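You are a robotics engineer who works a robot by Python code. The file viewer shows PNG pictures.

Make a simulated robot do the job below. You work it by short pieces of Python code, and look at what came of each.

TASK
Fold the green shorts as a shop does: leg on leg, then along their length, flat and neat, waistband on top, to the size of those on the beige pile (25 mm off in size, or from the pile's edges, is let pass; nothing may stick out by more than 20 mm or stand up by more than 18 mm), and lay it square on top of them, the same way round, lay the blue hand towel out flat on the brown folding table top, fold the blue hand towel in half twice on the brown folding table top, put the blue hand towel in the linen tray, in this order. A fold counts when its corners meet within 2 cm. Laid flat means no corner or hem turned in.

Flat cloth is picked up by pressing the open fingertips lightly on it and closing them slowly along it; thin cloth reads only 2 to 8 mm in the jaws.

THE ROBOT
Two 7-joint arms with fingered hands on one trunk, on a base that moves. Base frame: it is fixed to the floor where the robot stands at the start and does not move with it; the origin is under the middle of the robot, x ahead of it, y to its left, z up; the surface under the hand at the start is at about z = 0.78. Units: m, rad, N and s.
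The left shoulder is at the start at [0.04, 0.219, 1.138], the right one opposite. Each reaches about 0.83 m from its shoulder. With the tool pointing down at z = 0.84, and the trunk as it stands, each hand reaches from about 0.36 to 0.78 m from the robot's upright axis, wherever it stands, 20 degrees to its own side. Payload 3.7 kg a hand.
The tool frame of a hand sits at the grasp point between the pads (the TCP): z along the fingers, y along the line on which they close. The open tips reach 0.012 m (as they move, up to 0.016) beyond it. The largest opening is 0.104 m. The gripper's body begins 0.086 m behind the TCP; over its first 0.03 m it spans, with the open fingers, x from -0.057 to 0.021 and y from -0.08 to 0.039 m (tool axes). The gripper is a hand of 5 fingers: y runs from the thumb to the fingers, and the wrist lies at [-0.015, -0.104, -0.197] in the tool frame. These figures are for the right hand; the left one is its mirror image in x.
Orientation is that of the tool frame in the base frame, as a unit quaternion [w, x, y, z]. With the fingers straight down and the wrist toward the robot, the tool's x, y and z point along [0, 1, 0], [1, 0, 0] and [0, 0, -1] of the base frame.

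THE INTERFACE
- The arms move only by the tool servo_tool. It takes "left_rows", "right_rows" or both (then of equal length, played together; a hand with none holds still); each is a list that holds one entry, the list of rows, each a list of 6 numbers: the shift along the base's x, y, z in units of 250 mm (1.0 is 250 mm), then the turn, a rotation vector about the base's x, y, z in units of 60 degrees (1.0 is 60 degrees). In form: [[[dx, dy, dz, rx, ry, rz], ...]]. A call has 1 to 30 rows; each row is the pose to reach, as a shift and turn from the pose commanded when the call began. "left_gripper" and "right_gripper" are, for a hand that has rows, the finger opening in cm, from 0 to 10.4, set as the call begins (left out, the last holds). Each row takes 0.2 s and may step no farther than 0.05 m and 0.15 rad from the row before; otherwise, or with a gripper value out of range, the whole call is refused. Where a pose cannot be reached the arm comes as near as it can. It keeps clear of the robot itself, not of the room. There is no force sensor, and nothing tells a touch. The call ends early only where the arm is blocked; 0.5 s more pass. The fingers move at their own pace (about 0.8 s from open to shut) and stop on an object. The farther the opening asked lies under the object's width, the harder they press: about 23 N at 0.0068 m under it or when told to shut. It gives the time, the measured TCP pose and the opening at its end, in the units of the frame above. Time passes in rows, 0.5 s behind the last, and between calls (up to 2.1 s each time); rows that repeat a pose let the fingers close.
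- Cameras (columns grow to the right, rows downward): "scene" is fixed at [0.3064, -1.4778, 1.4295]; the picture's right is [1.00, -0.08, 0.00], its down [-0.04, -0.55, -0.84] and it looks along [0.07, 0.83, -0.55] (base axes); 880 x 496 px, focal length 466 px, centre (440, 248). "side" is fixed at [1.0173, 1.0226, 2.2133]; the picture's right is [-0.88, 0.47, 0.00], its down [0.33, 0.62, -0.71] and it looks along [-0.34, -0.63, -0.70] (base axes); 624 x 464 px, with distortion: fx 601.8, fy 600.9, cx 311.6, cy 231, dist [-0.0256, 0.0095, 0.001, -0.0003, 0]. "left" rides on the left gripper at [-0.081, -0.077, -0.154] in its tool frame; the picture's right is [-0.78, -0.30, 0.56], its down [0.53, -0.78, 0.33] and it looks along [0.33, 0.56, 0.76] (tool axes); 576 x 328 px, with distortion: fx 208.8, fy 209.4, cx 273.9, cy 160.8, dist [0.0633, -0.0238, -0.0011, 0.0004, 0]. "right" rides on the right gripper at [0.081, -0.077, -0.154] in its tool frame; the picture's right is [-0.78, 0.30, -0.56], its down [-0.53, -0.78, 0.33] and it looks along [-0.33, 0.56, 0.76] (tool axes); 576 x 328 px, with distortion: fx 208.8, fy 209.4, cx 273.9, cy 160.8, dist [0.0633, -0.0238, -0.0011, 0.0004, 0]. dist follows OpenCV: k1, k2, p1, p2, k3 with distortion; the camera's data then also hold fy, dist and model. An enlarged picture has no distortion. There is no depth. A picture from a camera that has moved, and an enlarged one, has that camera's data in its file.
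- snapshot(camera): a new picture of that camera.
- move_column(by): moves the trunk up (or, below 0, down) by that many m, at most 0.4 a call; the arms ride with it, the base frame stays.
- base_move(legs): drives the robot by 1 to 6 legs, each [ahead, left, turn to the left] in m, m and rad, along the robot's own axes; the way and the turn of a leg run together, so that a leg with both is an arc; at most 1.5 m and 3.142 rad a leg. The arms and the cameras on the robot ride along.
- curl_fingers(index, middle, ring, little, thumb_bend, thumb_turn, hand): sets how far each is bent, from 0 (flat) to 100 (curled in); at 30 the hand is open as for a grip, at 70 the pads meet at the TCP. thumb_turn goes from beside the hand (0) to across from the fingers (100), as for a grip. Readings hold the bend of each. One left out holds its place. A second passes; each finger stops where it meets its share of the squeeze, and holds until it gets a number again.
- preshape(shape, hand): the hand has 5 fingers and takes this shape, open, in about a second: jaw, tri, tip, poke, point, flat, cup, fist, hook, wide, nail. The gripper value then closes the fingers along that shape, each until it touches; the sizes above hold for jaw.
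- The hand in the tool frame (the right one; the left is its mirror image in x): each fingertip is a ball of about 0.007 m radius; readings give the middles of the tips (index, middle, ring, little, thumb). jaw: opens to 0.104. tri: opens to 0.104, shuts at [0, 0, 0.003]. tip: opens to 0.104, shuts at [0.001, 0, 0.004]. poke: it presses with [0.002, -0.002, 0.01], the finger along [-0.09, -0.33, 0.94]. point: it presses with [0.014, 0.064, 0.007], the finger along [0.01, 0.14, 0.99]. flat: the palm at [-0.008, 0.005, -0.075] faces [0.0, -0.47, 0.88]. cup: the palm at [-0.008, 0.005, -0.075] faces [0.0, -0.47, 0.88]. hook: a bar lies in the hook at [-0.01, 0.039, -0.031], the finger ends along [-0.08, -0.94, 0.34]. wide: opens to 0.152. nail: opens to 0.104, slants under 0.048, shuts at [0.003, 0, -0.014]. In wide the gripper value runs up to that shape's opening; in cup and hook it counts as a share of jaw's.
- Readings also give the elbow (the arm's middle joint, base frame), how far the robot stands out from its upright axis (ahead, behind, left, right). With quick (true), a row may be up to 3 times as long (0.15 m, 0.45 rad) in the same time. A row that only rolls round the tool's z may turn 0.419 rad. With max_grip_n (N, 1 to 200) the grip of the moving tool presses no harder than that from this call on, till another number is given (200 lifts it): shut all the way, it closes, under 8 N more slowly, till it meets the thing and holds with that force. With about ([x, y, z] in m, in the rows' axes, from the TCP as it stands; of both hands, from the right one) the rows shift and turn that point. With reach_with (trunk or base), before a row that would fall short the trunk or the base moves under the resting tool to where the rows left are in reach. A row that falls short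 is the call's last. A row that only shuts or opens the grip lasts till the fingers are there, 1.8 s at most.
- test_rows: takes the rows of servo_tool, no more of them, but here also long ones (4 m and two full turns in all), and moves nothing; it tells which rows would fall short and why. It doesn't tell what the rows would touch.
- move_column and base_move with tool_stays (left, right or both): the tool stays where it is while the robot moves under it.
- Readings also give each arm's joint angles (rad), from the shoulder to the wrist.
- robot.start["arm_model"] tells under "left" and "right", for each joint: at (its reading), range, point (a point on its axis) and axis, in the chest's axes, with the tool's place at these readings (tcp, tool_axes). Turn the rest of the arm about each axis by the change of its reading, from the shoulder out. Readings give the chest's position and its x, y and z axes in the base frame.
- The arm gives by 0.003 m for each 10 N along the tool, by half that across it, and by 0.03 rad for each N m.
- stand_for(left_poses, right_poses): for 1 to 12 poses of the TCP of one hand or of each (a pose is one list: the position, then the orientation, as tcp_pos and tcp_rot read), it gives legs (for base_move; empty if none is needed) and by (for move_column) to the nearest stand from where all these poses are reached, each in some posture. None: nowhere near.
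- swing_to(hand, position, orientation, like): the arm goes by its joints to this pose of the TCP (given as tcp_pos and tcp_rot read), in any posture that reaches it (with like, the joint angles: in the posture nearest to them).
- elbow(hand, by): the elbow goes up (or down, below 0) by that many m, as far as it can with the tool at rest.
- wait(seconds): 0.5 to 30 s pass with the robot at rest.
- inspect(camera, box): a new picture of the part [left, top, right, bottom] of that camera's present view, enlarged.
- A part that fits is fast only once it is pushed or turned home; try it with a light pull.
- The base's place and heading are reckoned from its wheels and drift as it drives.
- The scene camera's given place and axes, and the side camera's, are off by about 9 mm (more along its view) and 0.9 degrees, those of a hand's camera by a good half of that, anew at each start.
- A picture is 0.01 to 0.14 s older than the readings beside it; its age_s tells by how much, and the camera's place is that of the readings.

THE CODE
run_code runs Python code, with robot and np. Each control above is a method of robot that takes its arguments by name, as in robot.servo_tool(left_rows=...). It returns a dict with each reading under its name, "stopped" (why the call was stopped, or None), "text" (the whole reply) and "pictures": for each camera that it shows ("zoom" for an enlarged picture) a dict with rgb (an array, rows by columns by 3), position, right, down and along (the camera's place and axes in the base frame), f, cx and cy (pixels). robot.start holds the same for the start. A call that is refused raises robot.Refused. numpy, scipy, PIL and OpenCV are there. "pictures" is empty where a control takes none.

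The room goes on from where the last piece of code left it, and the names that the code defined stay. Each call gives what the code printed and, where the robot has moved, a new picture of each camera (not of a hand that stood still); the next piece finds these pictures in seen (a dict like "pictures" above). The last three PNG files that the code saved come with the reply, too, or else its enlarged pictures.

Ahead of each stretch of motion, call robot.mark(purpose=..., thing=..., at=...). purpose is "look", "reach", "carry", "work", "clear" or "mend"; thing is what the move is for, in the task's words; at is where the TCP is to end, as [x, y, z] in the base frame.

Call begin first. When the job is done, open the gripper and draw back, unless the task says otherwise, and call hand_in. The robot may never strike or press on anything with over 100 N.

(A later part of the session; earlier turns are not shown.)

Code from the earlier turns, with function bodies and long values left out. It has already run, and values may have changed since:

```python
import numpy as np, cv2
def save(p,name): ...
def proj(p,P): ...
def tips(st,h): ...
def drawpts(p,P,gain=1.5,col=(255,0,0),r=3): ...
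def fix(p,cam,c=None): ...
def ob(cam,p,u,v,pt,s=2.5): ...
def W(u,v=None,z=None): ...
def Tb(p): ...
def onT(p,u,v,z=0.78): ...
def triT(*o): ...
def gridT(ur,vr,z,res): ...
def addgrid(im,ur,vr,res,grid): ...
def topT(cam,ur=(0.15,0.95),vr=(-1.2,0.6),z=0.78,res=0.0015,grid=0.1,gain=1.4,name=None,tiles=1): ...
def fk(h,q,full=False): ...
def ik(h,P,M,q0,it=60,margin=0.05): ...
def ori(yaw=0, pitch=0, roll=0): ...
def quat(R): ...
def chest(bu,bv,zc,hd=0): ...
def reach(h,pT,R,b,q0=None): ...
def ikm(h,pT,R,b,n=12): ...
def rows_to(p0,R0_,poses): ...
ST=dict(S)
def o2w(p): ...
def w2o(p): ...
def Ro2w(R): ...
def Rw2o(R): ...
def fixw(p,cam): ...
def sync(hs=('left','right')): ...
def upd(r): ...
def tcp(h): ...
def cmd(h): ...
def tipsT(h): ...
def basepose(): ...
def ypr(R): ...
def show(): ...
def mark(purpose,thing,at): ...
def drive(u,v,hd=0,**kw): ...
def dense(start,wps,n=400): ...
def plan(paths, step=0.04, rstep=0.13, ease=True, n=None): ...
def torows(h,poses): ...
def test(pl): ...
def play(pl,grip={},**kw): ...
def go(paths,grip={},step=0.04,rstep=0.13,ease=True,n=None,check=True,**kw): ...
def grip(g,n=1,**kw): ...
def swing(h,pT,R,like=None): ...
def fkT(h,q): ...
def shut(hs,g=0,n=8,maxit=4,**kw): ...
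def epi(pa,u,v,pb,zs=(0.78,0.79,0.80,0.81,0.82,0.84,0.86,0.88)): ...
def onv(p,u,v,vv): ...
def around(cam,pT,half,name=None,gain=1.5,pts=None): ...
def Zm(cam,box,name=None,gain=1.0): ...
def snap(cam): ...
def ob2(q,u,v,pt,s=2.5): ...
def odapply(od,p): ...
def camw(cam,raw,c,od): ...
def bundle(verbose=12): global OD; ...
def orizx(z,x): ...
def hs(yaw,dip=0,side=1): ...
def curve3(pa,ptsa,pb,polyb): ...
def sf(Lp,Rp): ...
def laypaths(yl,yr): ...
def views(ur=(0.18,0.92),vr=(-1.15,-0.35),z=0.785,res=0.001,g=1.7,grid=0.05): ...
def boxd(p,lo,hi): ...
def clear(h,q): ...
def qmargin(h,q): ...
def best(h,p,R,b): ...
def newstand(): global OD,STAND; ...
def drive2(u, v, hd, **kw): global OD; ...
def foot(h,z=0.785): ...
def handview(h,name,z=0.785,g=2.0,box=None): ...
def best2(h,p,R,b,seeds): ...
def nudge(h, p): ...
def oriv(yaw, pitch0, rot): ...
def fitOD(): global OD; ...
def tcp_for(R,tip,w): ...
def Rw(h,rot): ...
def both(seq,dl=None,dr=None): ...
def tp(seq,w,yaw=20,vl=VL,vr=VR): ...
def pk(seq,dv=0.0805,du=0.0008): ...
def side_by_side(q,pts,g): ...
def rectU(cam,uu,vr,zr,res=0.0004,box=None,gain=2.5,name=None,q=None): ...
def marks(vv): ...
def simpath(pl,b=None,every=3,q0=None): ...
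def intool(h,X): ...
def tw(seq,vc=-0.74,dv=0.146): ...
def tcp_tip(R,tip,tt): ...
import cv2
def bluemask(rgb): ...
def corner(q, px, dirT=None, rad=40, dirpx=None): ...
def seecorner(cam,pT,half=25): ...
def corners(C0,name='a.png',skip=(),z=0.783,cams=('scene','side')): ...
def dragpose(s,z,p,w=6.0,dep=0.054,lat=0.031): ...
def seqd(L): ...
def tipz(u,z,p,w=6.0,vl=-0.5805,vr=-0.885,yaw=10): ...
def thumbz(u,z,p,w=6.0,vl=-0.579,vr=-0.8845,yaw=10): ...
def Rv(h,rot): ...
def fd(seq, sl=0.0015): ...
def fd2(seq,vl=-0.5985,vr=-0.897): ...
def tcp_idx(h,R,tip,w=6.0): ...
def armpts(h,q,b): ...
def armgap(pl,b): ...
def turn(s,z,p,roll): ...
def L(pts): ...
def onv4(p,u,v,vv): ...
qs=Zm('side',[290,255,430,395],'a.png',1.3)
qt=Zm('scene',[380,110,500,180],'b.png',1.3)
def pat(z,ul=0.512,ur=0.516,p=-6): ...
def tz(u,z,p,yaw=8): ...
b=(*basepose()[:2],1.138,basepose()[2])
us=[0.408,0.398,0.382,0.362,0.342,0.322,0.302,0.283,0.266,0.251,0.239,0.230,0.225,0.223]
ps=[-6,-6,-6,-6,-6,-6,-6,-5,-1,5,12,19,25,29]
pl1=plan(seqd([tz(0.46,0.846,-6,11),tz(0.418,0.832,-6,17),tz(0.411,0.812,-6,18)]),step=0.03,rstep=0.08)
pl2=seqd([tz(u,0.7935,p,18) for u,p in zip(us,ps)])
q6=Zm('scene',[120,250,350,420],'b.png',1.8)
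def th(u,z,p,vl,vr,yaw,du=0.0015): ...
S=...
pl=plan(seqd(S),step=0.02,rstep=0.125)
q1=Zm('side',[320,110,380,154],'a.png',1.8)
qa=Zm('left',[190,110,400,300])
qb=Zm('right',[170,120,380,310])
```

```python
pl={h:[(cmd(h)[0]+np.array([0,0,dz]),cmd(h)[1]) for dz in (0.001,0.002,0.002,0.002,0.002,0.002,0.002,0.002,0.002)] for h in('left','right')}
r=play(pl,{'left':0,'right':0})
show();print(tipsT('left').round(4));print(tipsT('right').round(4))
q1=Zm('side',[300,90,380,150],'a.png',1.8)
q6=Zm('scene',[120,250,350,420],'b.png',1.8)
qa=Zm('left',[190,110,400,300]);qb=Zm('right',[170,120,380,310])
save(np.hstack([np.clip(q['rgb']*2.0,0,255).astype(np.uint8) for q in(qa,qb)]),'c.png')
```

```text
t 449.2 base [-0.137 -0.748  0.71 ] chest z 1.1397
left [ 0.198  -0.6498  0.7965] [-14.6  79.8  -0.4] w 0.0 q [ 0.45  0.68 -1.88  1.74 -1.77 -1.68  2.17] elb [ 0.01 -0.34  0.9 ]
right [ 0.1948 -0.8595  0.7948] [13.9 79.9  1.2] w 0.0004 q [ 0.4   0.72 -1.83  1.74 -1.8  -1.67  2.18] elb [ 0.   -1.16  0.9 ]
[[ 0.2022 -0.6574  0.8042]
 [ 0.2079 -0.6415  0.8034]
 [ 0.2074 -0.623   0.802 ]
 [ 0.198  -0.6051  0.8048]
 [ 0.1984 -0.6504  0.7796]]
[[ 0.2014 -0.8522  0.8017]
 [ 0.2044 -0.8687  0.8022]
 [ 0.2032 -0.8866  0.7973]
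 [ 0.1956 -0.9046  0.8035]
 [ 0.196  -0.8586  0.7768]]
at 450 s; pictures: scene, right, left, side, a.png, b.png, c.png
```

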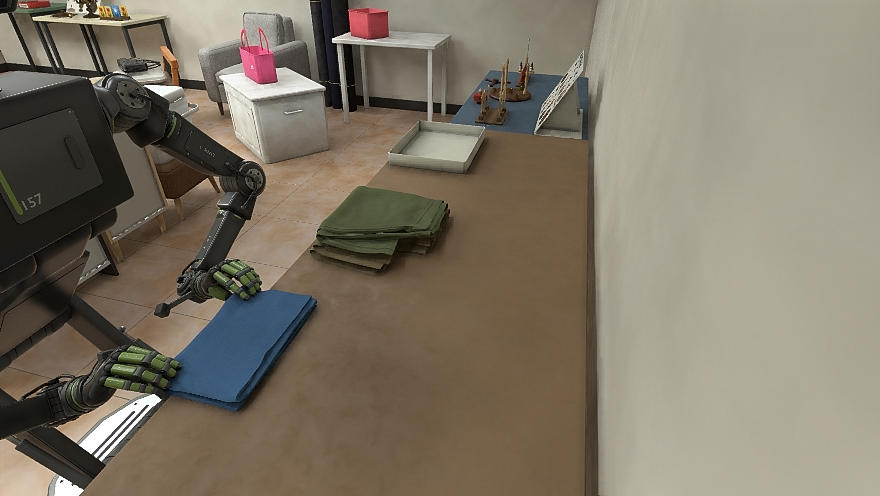

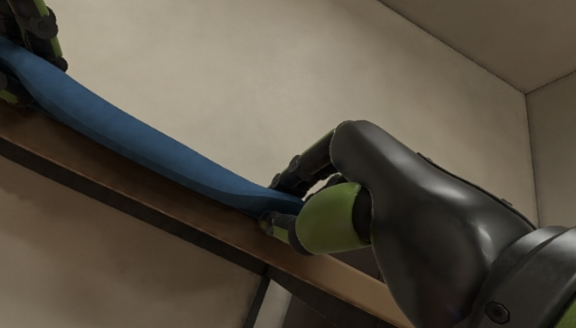

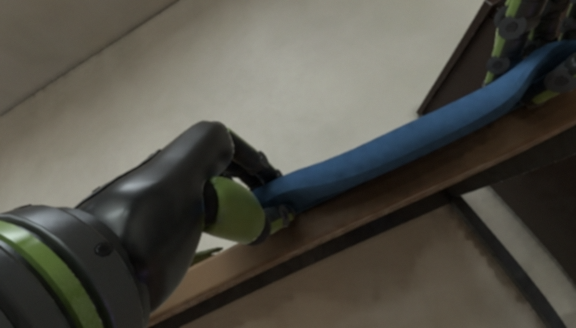

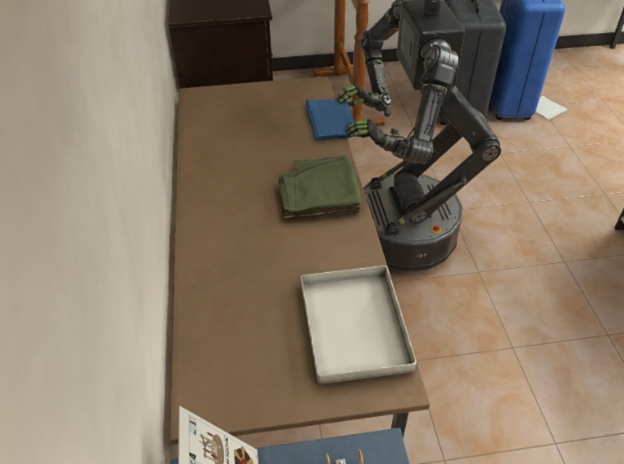

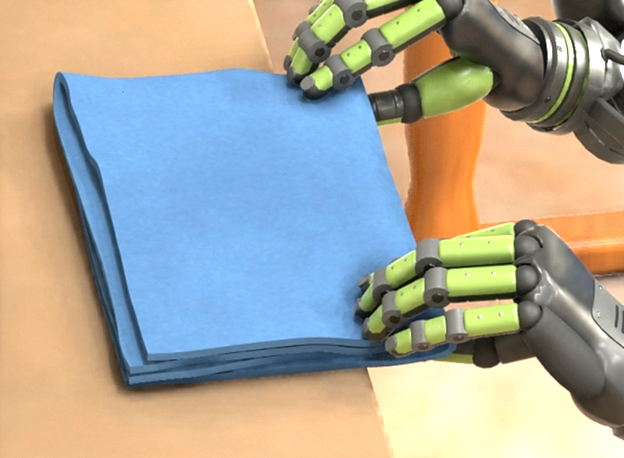

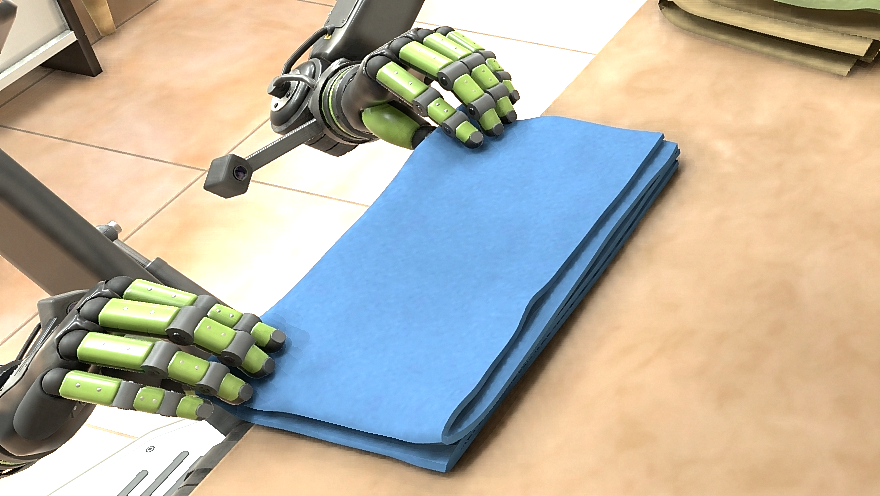

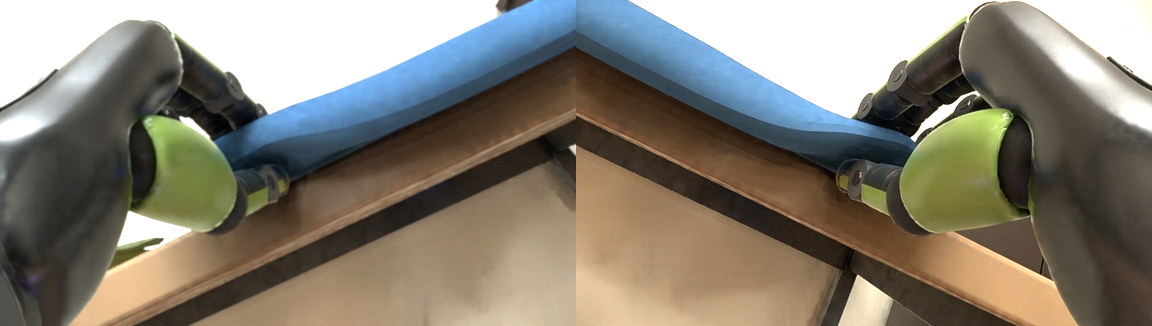

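```python
for nm,a,c in(('nearR',(399,35),(72,301)),('farR',(118,66),(622,372)),('farL',(173,396),(760,122)),('nearL',(497,353),(293,73))):
    print(nm,triT((qs,*a),(qt,*c)),onT(qs,*a,0.825).round(3),onT(qt,*c,0.825).round(3))
RL0,RR0=cmd('left')[1],cmd('right')[1];print(cmd('left')[0],cmd('right')[0])
def hold(seq,vc,dv=0.1022,du=0.0015):
    return {'left':[(np.array([u+du,vc+dv,z]),Rv('left',p-80)) for u,z,p in seq],'right':[(np.array([u-du,vc-dv,z]),Rv('right',p-80)) for u,z,p in seq]}
lift=[(0.197,0.822,74),(0.208,0.86,64),(0.235,0.902,52),(0.275,0.944,42),(0.325,0.985,33),(0.38,1.022,27),(0.415,1.04,24)]
pl=plan(hold(lift,-0.753),step=0.028,rstep=0.1)
print(len(pl['left']));qe_=simpath(pl,b,every=4);print(armgap(pl,b))
print([ypr(pl[h][-1][1]).round(1) for h in pl])
```

```text
nearR (array([0.2254, 0.1166, 0.8273]), [0.0003, 0.0003]) [0.225 0.115 0.825] [0.223 0.122 0.825]
farR (array([0.4938, 0.1135, 0.8249]), [0.0002, 0.0002]) [0.494 0.114 0.825] [0.494 0.113 0.825]
farL (array([0.4931, 0.4694, 0.8253]), [0.0011, 0.0011]) [0.494 0.469 0.825] [0.492 0.471 0.825]
nearL (array([0.2255, 0.4699, 0.8272]), [0.0001, 0.0001]) [0.225 0.469 0.825] [0.223 0.476 0.825]
[ 0.1973523  -0.64989825  0.79545883] [ 0.1943523  -0.85610175  0.79545883]
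15
left 0 [ 0.47  0.7  -1.87  1.82 -1.73 -1.63  2.12] 0.0 elb [ 0.01 -0.34  0.91]
left 4 [ 0.62  0.88 -1.76  2.38 -1.18 -1.4   1.81] 0.0002 elb [ 0.02 -0.29  0.96]
left 8 [ 1.    0.88 -1.41  2.46 -0.17 -1.32  1.58] 0.0113 elb [ 0.08 -0.29  1.02]
left 12 [ 1.32  0.8  -1.25  2.18  0.49 -1.23  1.38] 0.0001 elb [ 0.12 -0.31  1.09]
left 14 [ 1.38  0.76 -1.24  2.04  0.62 -1.19  1.29] 0.0 elb [ 0.14 -0.32  1.1 ]
left maxerr 0.018 min elbow z 0.907 min clear 0.006 end [ 1.38  0.76 -1.24  2.04  0.62 -1.19  1.29]
right 0 [ 0.41  0.75 -1.83  1.83 -1.76 -1.64  2.15] 0.0 elb [ 0.   -1.17  0.91]
right 4 [ 0.57  0.96 -1.73  2.4  -1.23 -1.39  1.86] 0.0002 elb [ 0.01 -1.21  0.97]
right 8 [ 1.07  0.97 -1.51  2.46 -0.2  -1.25  1.68] 0.0216 elb [ 0.08 -1.21  1.05]
right 12 [ 1.41  0.91 -1.36  2.22  0.51 -1.17  1.45] 0.0001 elb [ 0.11 -1.2   1.11]
right 14 [ 1.47  0.86 -1.35  2.08  0.65 -1.13  1.36] 0.0 elb [ 0.13 -1.19  1.12]
right maxerr 0.0272 min elbow z 0.914 min clear 0.006 end [ 1.47  0.86 -1.35  2.08  0.65 -1.13  1.36]
0.077
[array([ -2.8,  24.3, -13.6]), array([ 2.8, 24.3, 13.6])]
at 450 s; pictures: none, as the robot has not moved
```

```python
lift=[(0.198,0.822,78),(0.212,0.858,74),(0.24,0.893,67),(0.282,0.925,57),(0.335,0.958,45),(0.385,1.0,33),(0.42,1.04,25)]
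pl=plan(hold(lift,-0.753),step=0.028,rstep=0.1)
print(len(pl['left']));qe_=simpath(pl,b,every=2);print(armgap(pl,b))
```

```text
14
left 0 [ 0.47  0.69 -1.87  1.8  -1.75 -1.64  2.13] 0.0 elb [ 0.01 -0.34  0.91]
left 2 [ 0.54  0.78 -1.84  2.05 -1.63 -1.53  2.01] 0.0001 elb [ 0.01 -0.31  0.93]
left 4 [ 0.65  0.86 -1.76  2.27 -1.32 -1.4   1.89] 0.0002 elb [ 0.03 -0.3   0.96]
left 6 [ 0.82  0.88 -1.62  2.38 -0.86 -1.3   1.77] 0.0002 elb [ 0.05 -0.29  0.99]
left 8 [ 1.03  0.88 -1.49  2.36 -0.34 -1.23  1.67] 0.0002 elb [ 0.08 -0.29  1.03]
left 10 [ 1.25  0.84 -1.39  2.25  0.16 -1.17  1.54] 0.0002 elb [ 0.11 -0.3   1.07]
left 12 [ 1.42  0.79 -1.35  2.08  0.52 -1.14  1.39] 0.0001 elb [ 0.13 -0.31  1.11]
left 13 [ 1.45  0.77 -1.34  2.03  0.61 -1.14  1.35] 0.0001 elb [ 0.14 -0.32  1.11]
left maxerr 0.0002 min elbow z 0.906 min clear 0.036 end [ 1.45  0.77 -1.34  2.03  0.61 -1.14  1.35]
right 0 [ 0.42  0.75 -1.83  1.81 -1.78 -1.65  2.15] 0.0 elb [ 0.   -1.16  0.91]
right 2 [ 0.48  0.85 -1.8   2.07 -1.67 -1.53  2.04] 0.0001 elb [ 0.01 -1.19  0.94]
right 4 [ 0.59  0.93 -1.72  2.29 -1.37 -1.39  1.93] 0.0002 elb [ 0.02 -1.21  0.97]
right 6 [ 0.77  0.97 -1.59  2.41 -0.9  -1.27  1.81] 0.0002 elb [ 0.04 -1.21  1.  ]
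right 8 [ 0.99  0.97 -1.46  2.4  -0.36 -1.2   1.69] 0.0002 elb [ 0.07 -1.21  1.03]
right 10 [ 1.22  0.93 -1.37  2.29  0.15 -1.14  1.54] 0.0002 elb [ 0.1  -1.2   1.07]
right 12 [ 1.4   0.88 -1.33  2.12  0.54 -1.12  1.39] 0.0001 elb [ 0.12 -1.19  1.11]
right 13 [ 1.44  0.86 -1.32  2.07  0.62 -1.12  1.34] 0.0001 elb [ 0.13 -1.19  1.12]
right maxerr 0.0002 min elbow z 0.912 min clear 0.035 end [ 1.44  0.86 -1.32  2.07  0.62 -1.12  1.34]
0.083
at 450 s; pictures: none, as the robot has not moved
```

```python
mark('carry','blue hand towel',(0.32,0.394,0.805))
r=play(pl)
show();print(tipsT('left').round(4));print(tipsT('right').round(4))
q1=Zm('side',[255,50,355,130],'a.png',1.8)
q6=Zm('scene',[200,150,440,390],'b.png',1.8)
```

```text
t 453.6 base [-0.137 -0.748  0.71 ] chest z 1.1396
left [ 0.4203 -0.6515  1.0389] [ -2.9  25.2 -13.4] w 0.0 q [ 1.48  0.8  -1.37  2.06  0.61 -1.13  1.37] elb [ 0.13 -0.31  1.12]
right [ 0.4219 -0.8572  1.0406] [ 3.  25.3 13.8] w 0.0 q [ 1.44  0.85 -1.32  2.08  0.62 -1.13  1.35] elb [ 0.13 -1.19  1.11]
[[ 0.4283 -0.6577  1.0386]
 [ 0.4283 -0.6431  1.0346]
 [ 0.4223 -0.6239  1.0347]
 [ 0.4236 -0.6074  1.0415]
 [ 0.4084 -0.6536  1.0294]]
[[ 0.428  -0.8483  1.0406]
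 [ 0.4301 -0.8666  1.037 ]
 [ 0.4273 -0.8838  1.0352]
 [ 0.4253 -0.9018  1.0427]
 [ 0.4095 -0.8559  1.0304]]
at 454 s; pictures: scene, right, left, side, a.png, b.png
```

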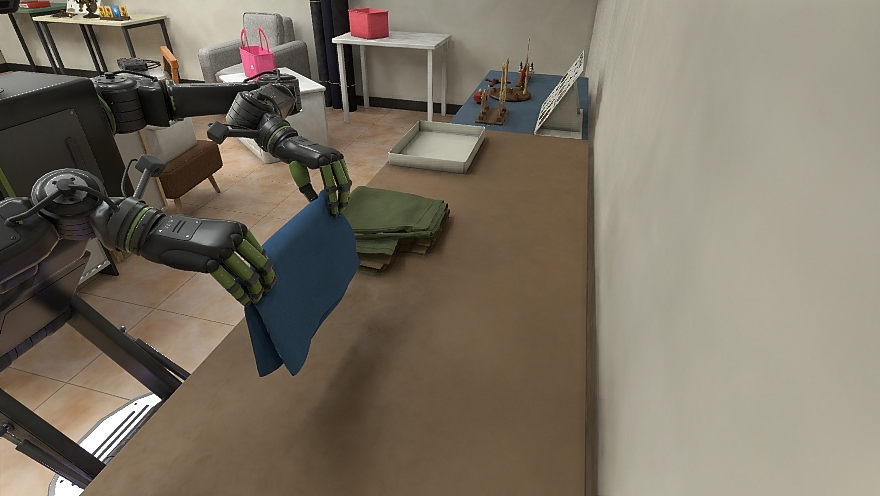

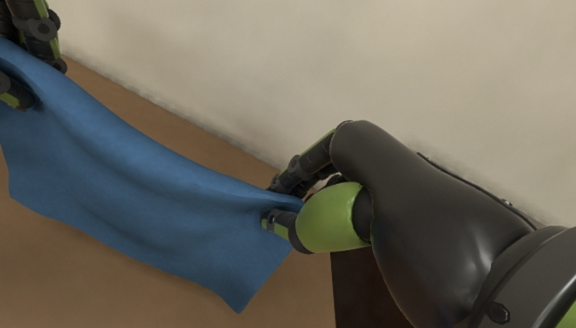

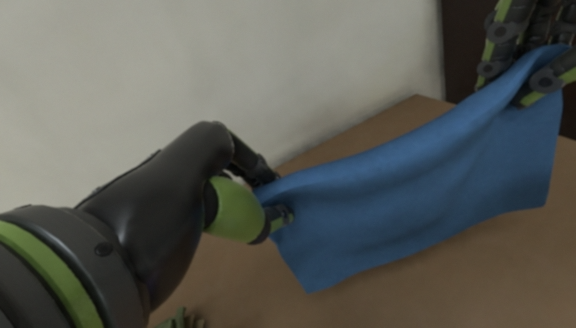

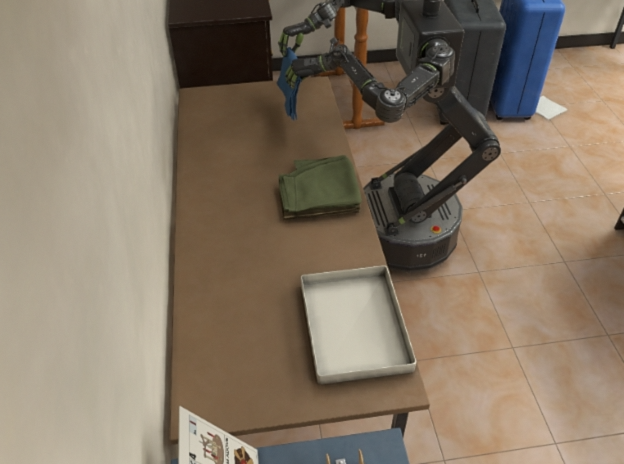

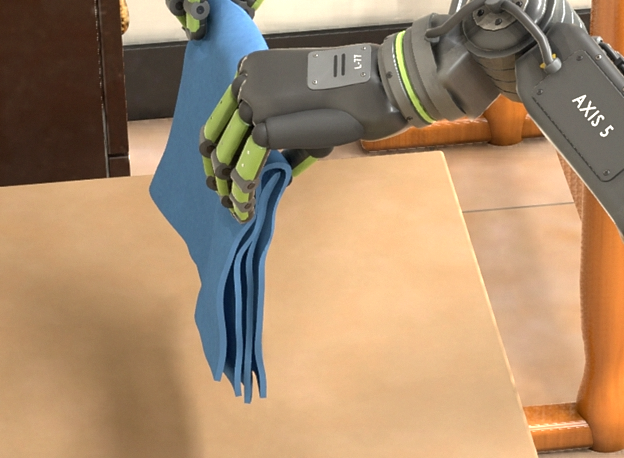

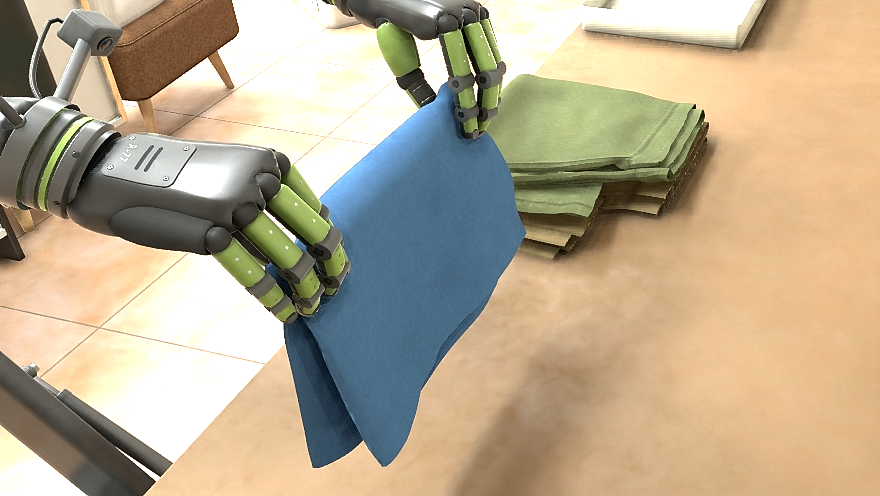

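```python
print('L4',triT((q1,217,379),(q6,524,235)))
print('upper R',triT((q1,150,190),(q6,384,465)))
print('lower R',onv4(q6,314,467,-0.885))
for x,y in((238,394),(247,402),(263,397)): print(onv4(q1,x,y,-0.617))
sL=snap('left');sR=snap('right')
print(triT((sL,309,293),(sR,9,199),(q1,263,397)),triT((sL,544,205),(sR,238,313),(q6,314,467)))
```

```text
L4 (array([ 0.4467, -0.6155,  0.9102]), [0.0007, 0.0007])
upper R (array([ 0.4614, -0.8852,  0.8978]), [0.0045, 0.0045])
lower R [ 0.39616193 -0.885       0.87761375]
[ 0.43227105 -0.617       0.89611534]
[ 0.42639609 -0.617       0.88906067]
[ 0.41542669 -0.617       0.89191323]
(array([ 0.4134, -0.6186,  0.8902]), [0.0019, 0.0038, 0.0019]) (array([ 0.4025, -0.8895,  0.8842]), [0.0032, 0.0018, 0.0016])
at 455 s; pictures: none, as the robot has not moved
```

```python
r=drive2(-0.137,0.297,0.71)
print(r.get('stopped'));show()
print(tipsT('left').round(4));print(tipsT('right').round(4))
q1=Zm('side',[270,150,450,390],'a.png',1.5)
q6=Zm('scene',[370,50,510,185],'b.png',1.6)
```

```text
None
t 460.9 base [-0.132  0.286 -0.264] chest z 1.1382
left [0.4251 0.3765 1.0385] [ -3.4  25.4 -13.4] w 0.0 q [ 1.48  0.8  -1.37  2.06  0.61 -1.13  1.37] elb [0.14 0.72 1.13]
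right [0.424  0.172  1.0402] [ 2.3 25.2 13.9] w 0.0 q [ 1.44  0.85 -1.32  2.07  0.62 -1.13  1.35] elb [ 0.13 -0.16  1.12]
[[0.4331 0.3703 1.0383]
 [0.4332 0.3849 1.0342]
 [0.4273 0.4042 1.0343]
 [0.4287 0.4206 1.0411]
 [0.4132 0.3745 1.029 ]]
[[0.4302 0.1809 1.0402]
 [0.432  0.1625 1.0366]
 [0.429  0.1454 1.0348]
 [0.4269 0.1273 1.0423]
 [0.4115 0.1735 1.03  ]]
at 462 s; pictures: scene, right, left, side, a.png, b.png
```

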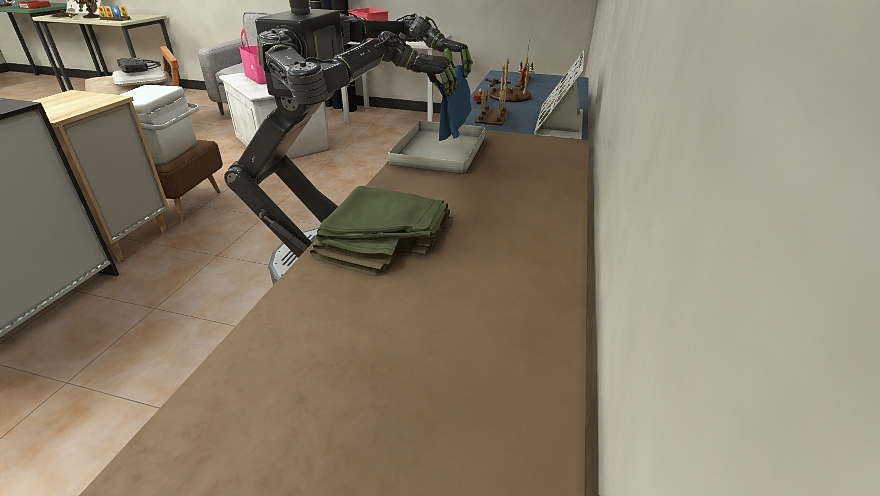

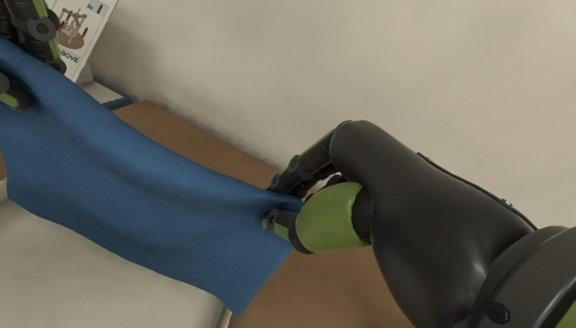

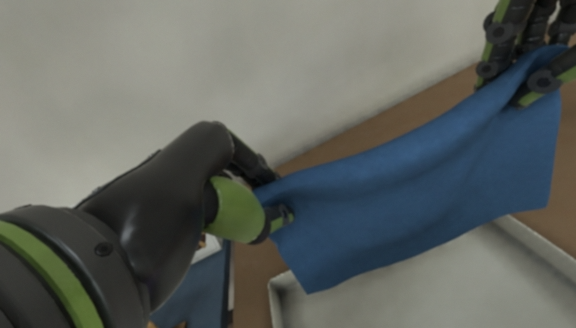

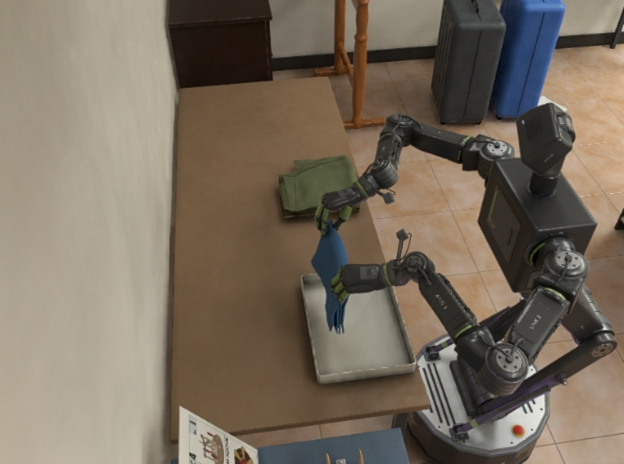

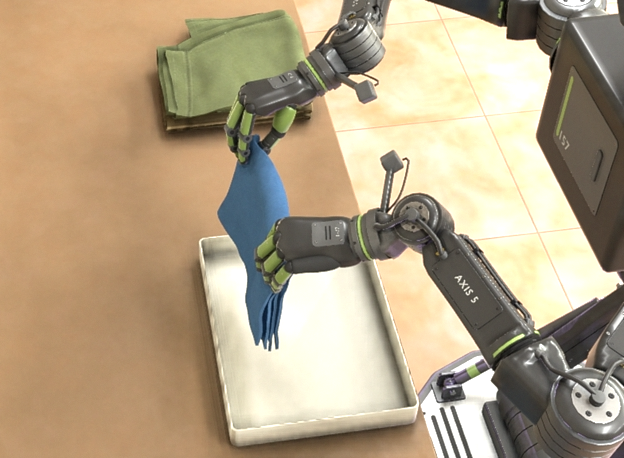

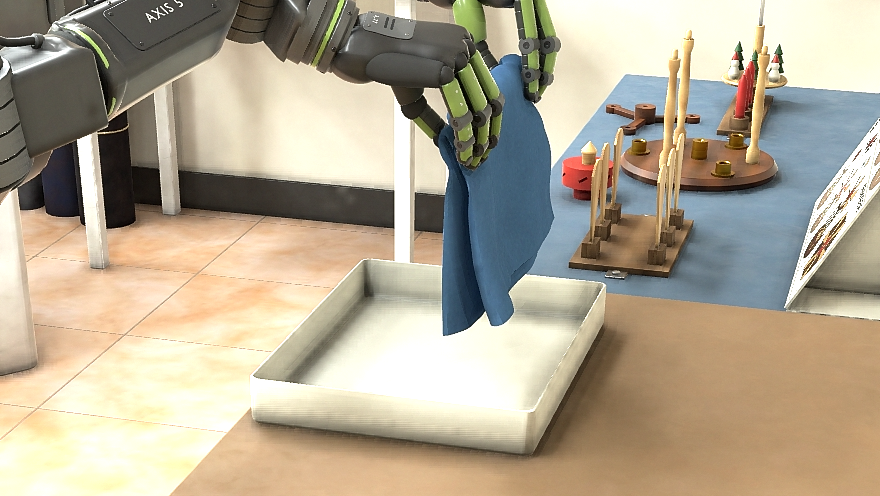

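```python
s=snap('side');sc=snap('scene')
Z={};ims=[]
for cam,sn,hw in(('side',s,18),('scene',sc,14)):
    for h in('left','right'):
        c=proj(sn,W(tipsT(h)[2]))[0]
        q=Zm(cam,[c[0]-hw*1.36,c[1]-hw,c[0]+hw*1.36,c[1]+hw]);Z[cam,h]=q
        im=drawpts(q,W(tipsT(h)),1.8);ims.append(im)
        print(cam,h,proj(q,W(tipsT(h))).round(0).tolist())
save(np.hstack(ims[:2]),'a.png');save(ims[2],'b.png');save(ims[3],'c.png')
```

```text
side left [[261.0, 94.0], [272.0, 164.0], [319.0, 238.0], [327.0, 284.0], [363.0, 129.0]]
side right [[343.0, 338.0], [322.0, 291.0], [323.0, 240.0], [321.0, 157.0], [423.0, 337.0]]
scene left [[441.0, 276.0], [455.0, 280.0], [447.0, 257.0], [471.0, 209.0], [354.0, 309.0]]
scene right [[492.0, 182.0], [478.0, 225.0], [441.0, 256.0], [408.0, 240.0], [389.0, 236.0]]
at 463 s; pictures: a.png, b.png, c.png
```

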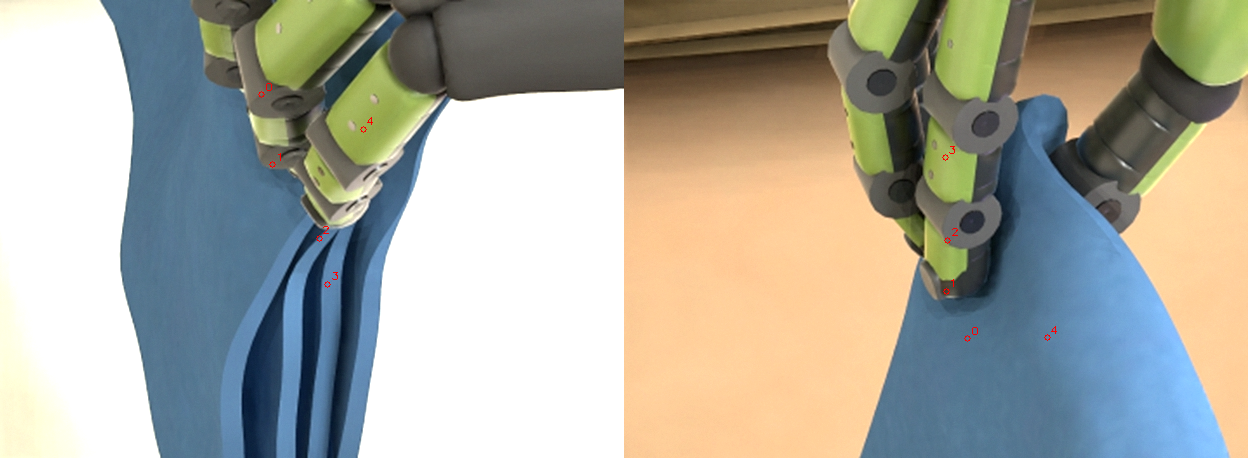

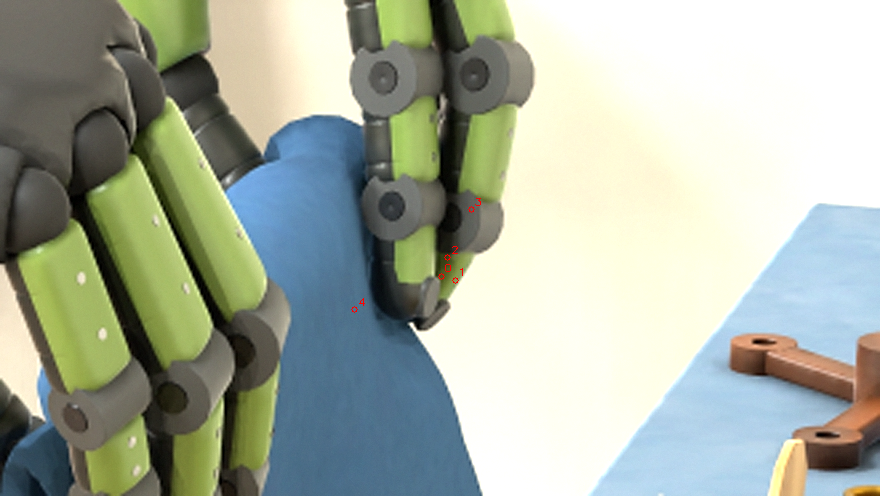

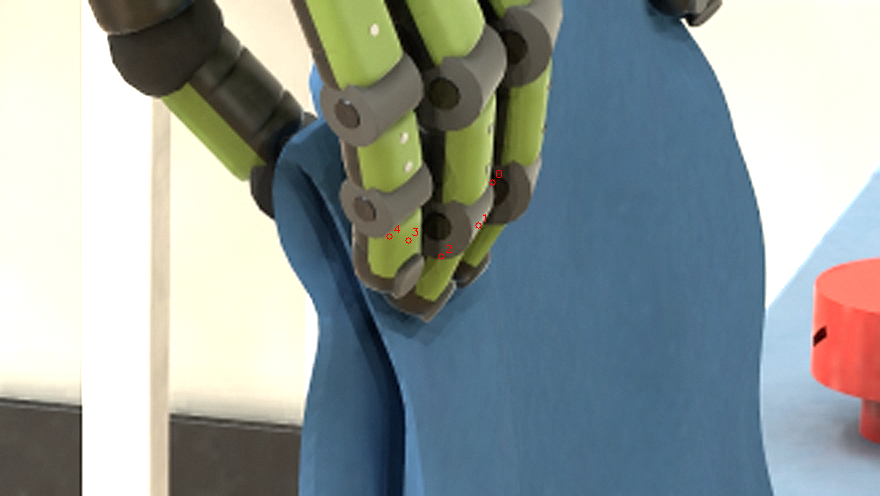

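```python
ob2(Z['side','right'],340,272,tips(ST,'right')[0],5)
ob2(Z['side','left'],336,212,tips(ST,'left')[3],12)
ob2(Z['scene','left'],405,290,tips(ST,'left')[0],5)
ob2(Z['scene','right'],384,266,tips(ST,'right')[3],5)
ob2(Z['scene','right'],415,290,tips(ST,'right')[2],8)
fitOD();sync();show()
TR=np.array([[0.224,0.114,0.826],[0.494,0.114,0.826],[0.494,0.470,0.826],[0.224,0.470,0.826]])
edge=np.vstack([TR[i]+(TR[(i+1)%4]-TR[i])*t for i in range(4) for t in np.linspace(0,1,8,endpoint=False)])
qa=Zm('left',[230,160,576,328]);qb=Zm('right',[0,160,346,328])
save(drawpts(qa,W(edge),1.8),'a.png');save(drawpts(qb,W(edge),1.8),'b.png')
```

```text
res [-0.7  0.9 -0.4 -0.5  0.2  0.9 -0.9 -0.2 -0.3 -1.1] OD [-0.0099  0.0018  0.0471] base [-0.1346  0.2609  0.3845]
t 460.9 base [-0.135  0.261  0.385] chest z 1.1382
left [0.4215 0.3579 1.0385] [ -2.8  25.4 -13.4] w 0.0 q [ 1.48  0.8  -1.37  2.06  0.61 -1.13  1.37] elb [0.13 0.69 1.13]
right [0.4227 0.1533 1.0402] [ 2.9 25.2 13.9] w 0.0 q [ 1.44  0.85 -1.32  2.07  0.62 -1.13  1.35] elb [ 0.13 -0.18  1.12]
at 463 s; pictures: a.png, b.png
```

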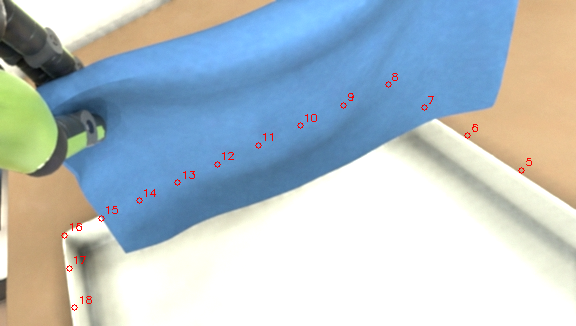

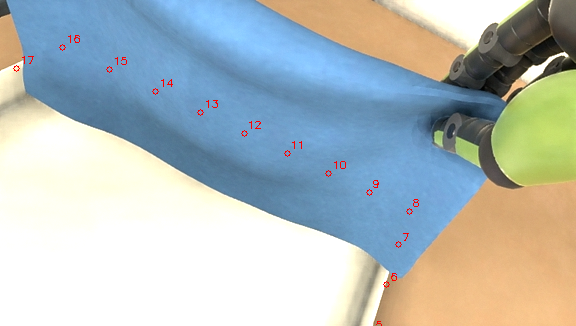

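```python
qh=Zm('scene',[380,35,470,100]);im=np.clip(qh['rgb']*1.7,0,255).astype(np.uint8).copy()
p0=tcp('right');R=cmd('right')[1]
for y in np.arange(-0.16,0.061,0.02):
    for z in np.arange(-0.24,0.021,0.02):
        c=proj(qh,W(p0+Tb(R.apply([0,y,z]))))[0]
        cv2.circle(im,(int(c[0]),int(c[1])),2,(255,0,0) if abs(y)>1e-6 and abs(z)>1e-6 else (0,0,255),-1)
        if abs(round(y*100))%4==0 and abs(round(z*100))%4==0: cv2.putText(im,'%d,%d'%(round(y*100),round(z*100)),(int(c[0])+3,int(c[1])-2),0,0.33,(255,0,0),1)
save(im,'a.png')
```

```text
at 463 s; pictures: a.png
```

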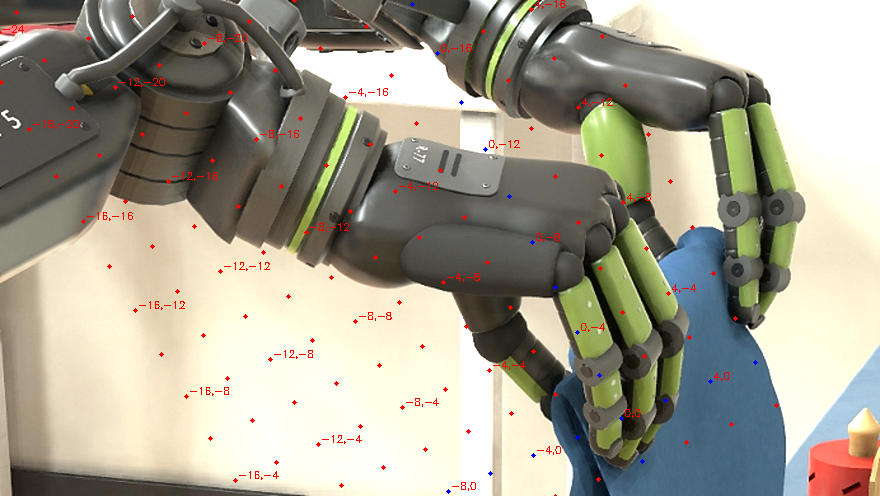

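```python
b=(*basepose()[:2],1.138,basepose()[2])
def hold2(seq,dv=0.1022,du=0.0015):
    return {'left':[(np.array([u+du,vc+dv,z]),Rv('left',p-80)) for u,vc,z,p in seq],'right':[(np.array([u-du,vc-dv,z]),Rv('right',p-80)) for u,vc,z,p in seq]}
s1=[(0.47,0.272,1.03,27),(0.52,0.288,1.008,29),(0.538,0.292,0.98,30),(0.528,0.292,0.955,31),(0.497,0.292,0.940,32),(0.465,0.292,0.922,33)]
s2=[(0.435,0.292,0.90,34),(0.408,0.292,0.875,35),(0.385,0.292,0.85,36),(0.365,0.292,0.83,36),(0.348,0.292,0.816,36),(0.332,0.292,0.809,36)]
plA=plan(hold2(s1+s2),step=0.02,rstep=0.1)
print(len(plA['left']));simpath(plA,b,every=4);print(armgap(plA,b))
print(cmd('left')[0],cmd('right')[0],ypr(cmd('left')[1]),ypr(Rv('left',25-80)))
```

```text
23
left 0 [ 1.47  0.78 -1.37  2.02  0.6  -1.11  1.37] 0.0 elb [0.14 0.69 1.12]
left 4 [ 1.43  0.75 -1.39  1.76  0.57 -0.88  1.27] 0.0001 elb [0.15 0.69 1.11]
left 8 [ 1.3   0.7  -1.4   1.6   0.38 -0.71  1.31] 0.0001 elb [0.15 0.67 1.07]
left 12 [ 1.11  0.82 -1.35  1.86  0.1  -0.81  1.48] 0.0001 elb [0.11 0.7  1.04]
left 16 [ 0.9   0.88 -1.35  2.02 -0.21 -0.87  1.64] 0.0001 elb [0.07 0.72 1.01]
left 20 [ 0.68  0.91 -1.37  2.07 -0.51 -0.91  1.78] 0.0001 elb [0.04 0.72 0.98]
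left 22 [ 0.63  0.92 -1.38  2.1  -0.58 -0.94  1.81] 0.0 elb [0.03 0.72 0.97]
left maxerr 0.0001 min elbow z 0.972 min clear 0.129 end [ 0.63  0.92 -1.38  2.1  -0.58 -0.94  1.81]
right 0 [ 1.44  0.83 -1.32  2.03  0.62 -1.1   1.33] 0.0 elb [ 0.13 -0.18  1.11]
right 4 [ 1.4   0.67 -1.36  1.77  0.51 -0.97  1.31] 0.0 elb [ 0.16 -0.14  1.1 ]
right 8 [ 1.28  0.59 -1.38  1.6   0.31 -0.83  1.37] 0.0001 elb [ 0.17 -0.11  1.07]
right 12 [ 1.12  0.68 -1.37  1.86  0.05 -0.94  1.52] 0.0 elb [ 0.14 -0.14  1.03]
right 16 [ 0.93  0.73 -1.41  2.01 -0.23 -1.02  1.64] 0.0001 elb [ 0.11 -0.15  0.99]
right 20 [ 0.75  0.75 -1.46  2.05 -0.5  -1.07  1.75] 0.0 elb [ 0.08 -0.16  0.96]
right 22 [ 0.7   0.76 -1.48  2.09 -0.56 -1.1   1.77] 0.0003 elb [ 0.06 -0.16  0.95]
right maxerr 0.0003 min elbow z 0.954 min clear 0.108 end [ 0.7   0.76 -1.48  2.09 -0.56 -1.1   1.77]
0.083
[0.42152016 0.35787034 1.0385    ] [0.4226793  0.15334441 1.0402    ] [ -2.77467498  25.38401114 -13.3527402 ] [ -2.84960341  25.30679736 -13.56323897]
at 463 s; pictures: none, as the robot has not moved
```

```python
mark('carry','blue hand towel',(0.333,0.394,0.809))
pl=plan(hold2(s1+s2[:1]),step=0.018,rstep=0.1)
r=play(pl)
show()
q1=Zm('side',[270,230,410,385],'a.png',1.5)
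q6=Zm('scene',[380,80,510,180],'b.png',1.6)
```

```text
t 468.1 base [-0.135  0.261  0.385] chest z 1.1399
left [0.4358 0.3972 0.902 ] [ -3.2  34.2 -13.2] w 0.0 q [ 0.98  0.87 -1.32  1.97 -0.05 -0.83  1.55] elb [0.08 0.71 1.02]
right [0.4318 0.1923 0.9007] [ 3.2 34.5 13.2] w 0.0 q [ 1.    0.71 -1.37  1.97 -0.1  -1.01  1.58] elb [ 0.13 -0.15  1.01]
at 468 s; pictures: scene, right, left, side, a.png, b.png
```

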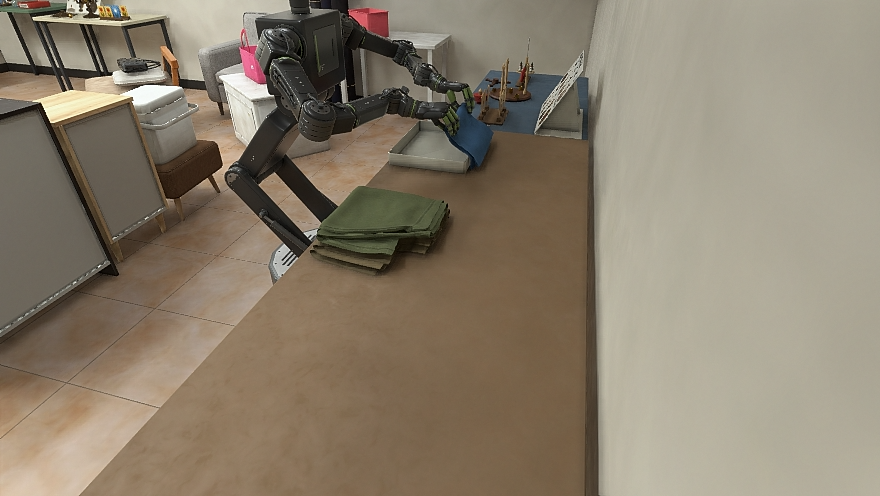

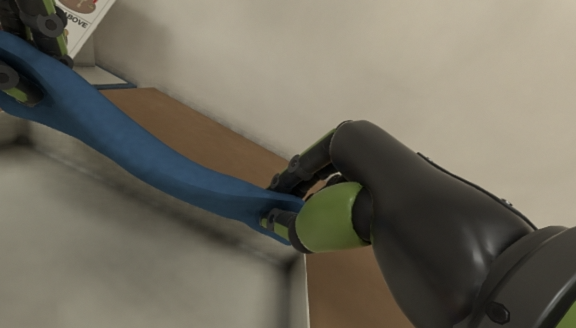

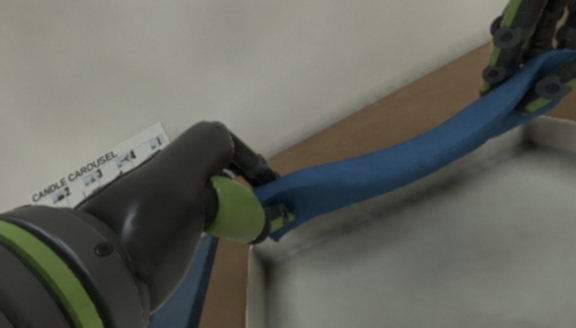

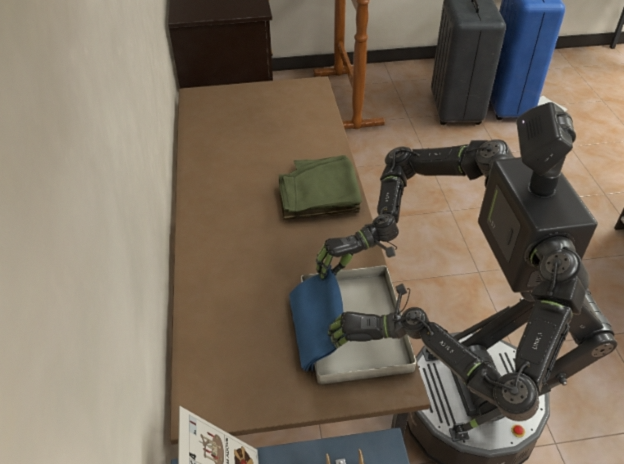

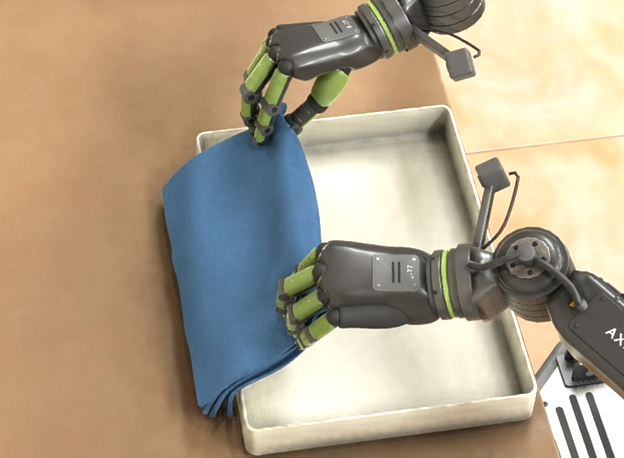

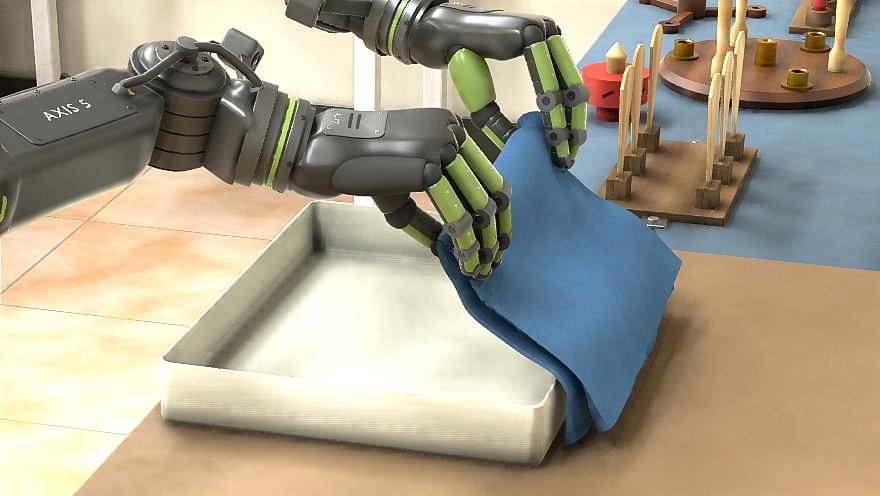

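```python
print('tray',onT(q6,160,358,0.826).round(3),onT(q1,446,104,0.826).round(3),onT(q1,536,391,0.826).round(3),onT(q1,196,133,0.826).round(3))
pl=plan(hold2([(0.408,0.292,0.879,35),(0.385,0.292,0.857,36),(0.37,0.292,0.841,36)]),step=0.014,rstep=0.1)
r=play(pl)
show()
q1=Zm('side',[270,230,410,385],'a.png',1.5)
q6=Zm('scene',[380,80,510,180],'b.png',1.6)
```

```text
tray [0.224 0.123 0.826] [0.229 0.113 0.826] [0.227 0.467 0.826] [0.494 0.114 0.826]
t 470.6 base [-0.135  0.261  0.385] chest z 1.1394
left [0.3711 0.3958 0.8432] [ -3.4  36.2 -12.8] w 0.0 q [ 0.73  0.91 -1.33  2.08 -0.4  -0.88  1.71] elb [0.04 0.72 0.99]
right [0.3684 0.1903 0.8435] [ 3.2 36.3 12.9] w 0.0 q [ 0.82  0.75 -1.45  2.07 -0.41 -1.08  1.72] elb [ 0.09 -0.16  0.98]
at 471 s; pictures: scene, right, left, side, a.png, b.png
```

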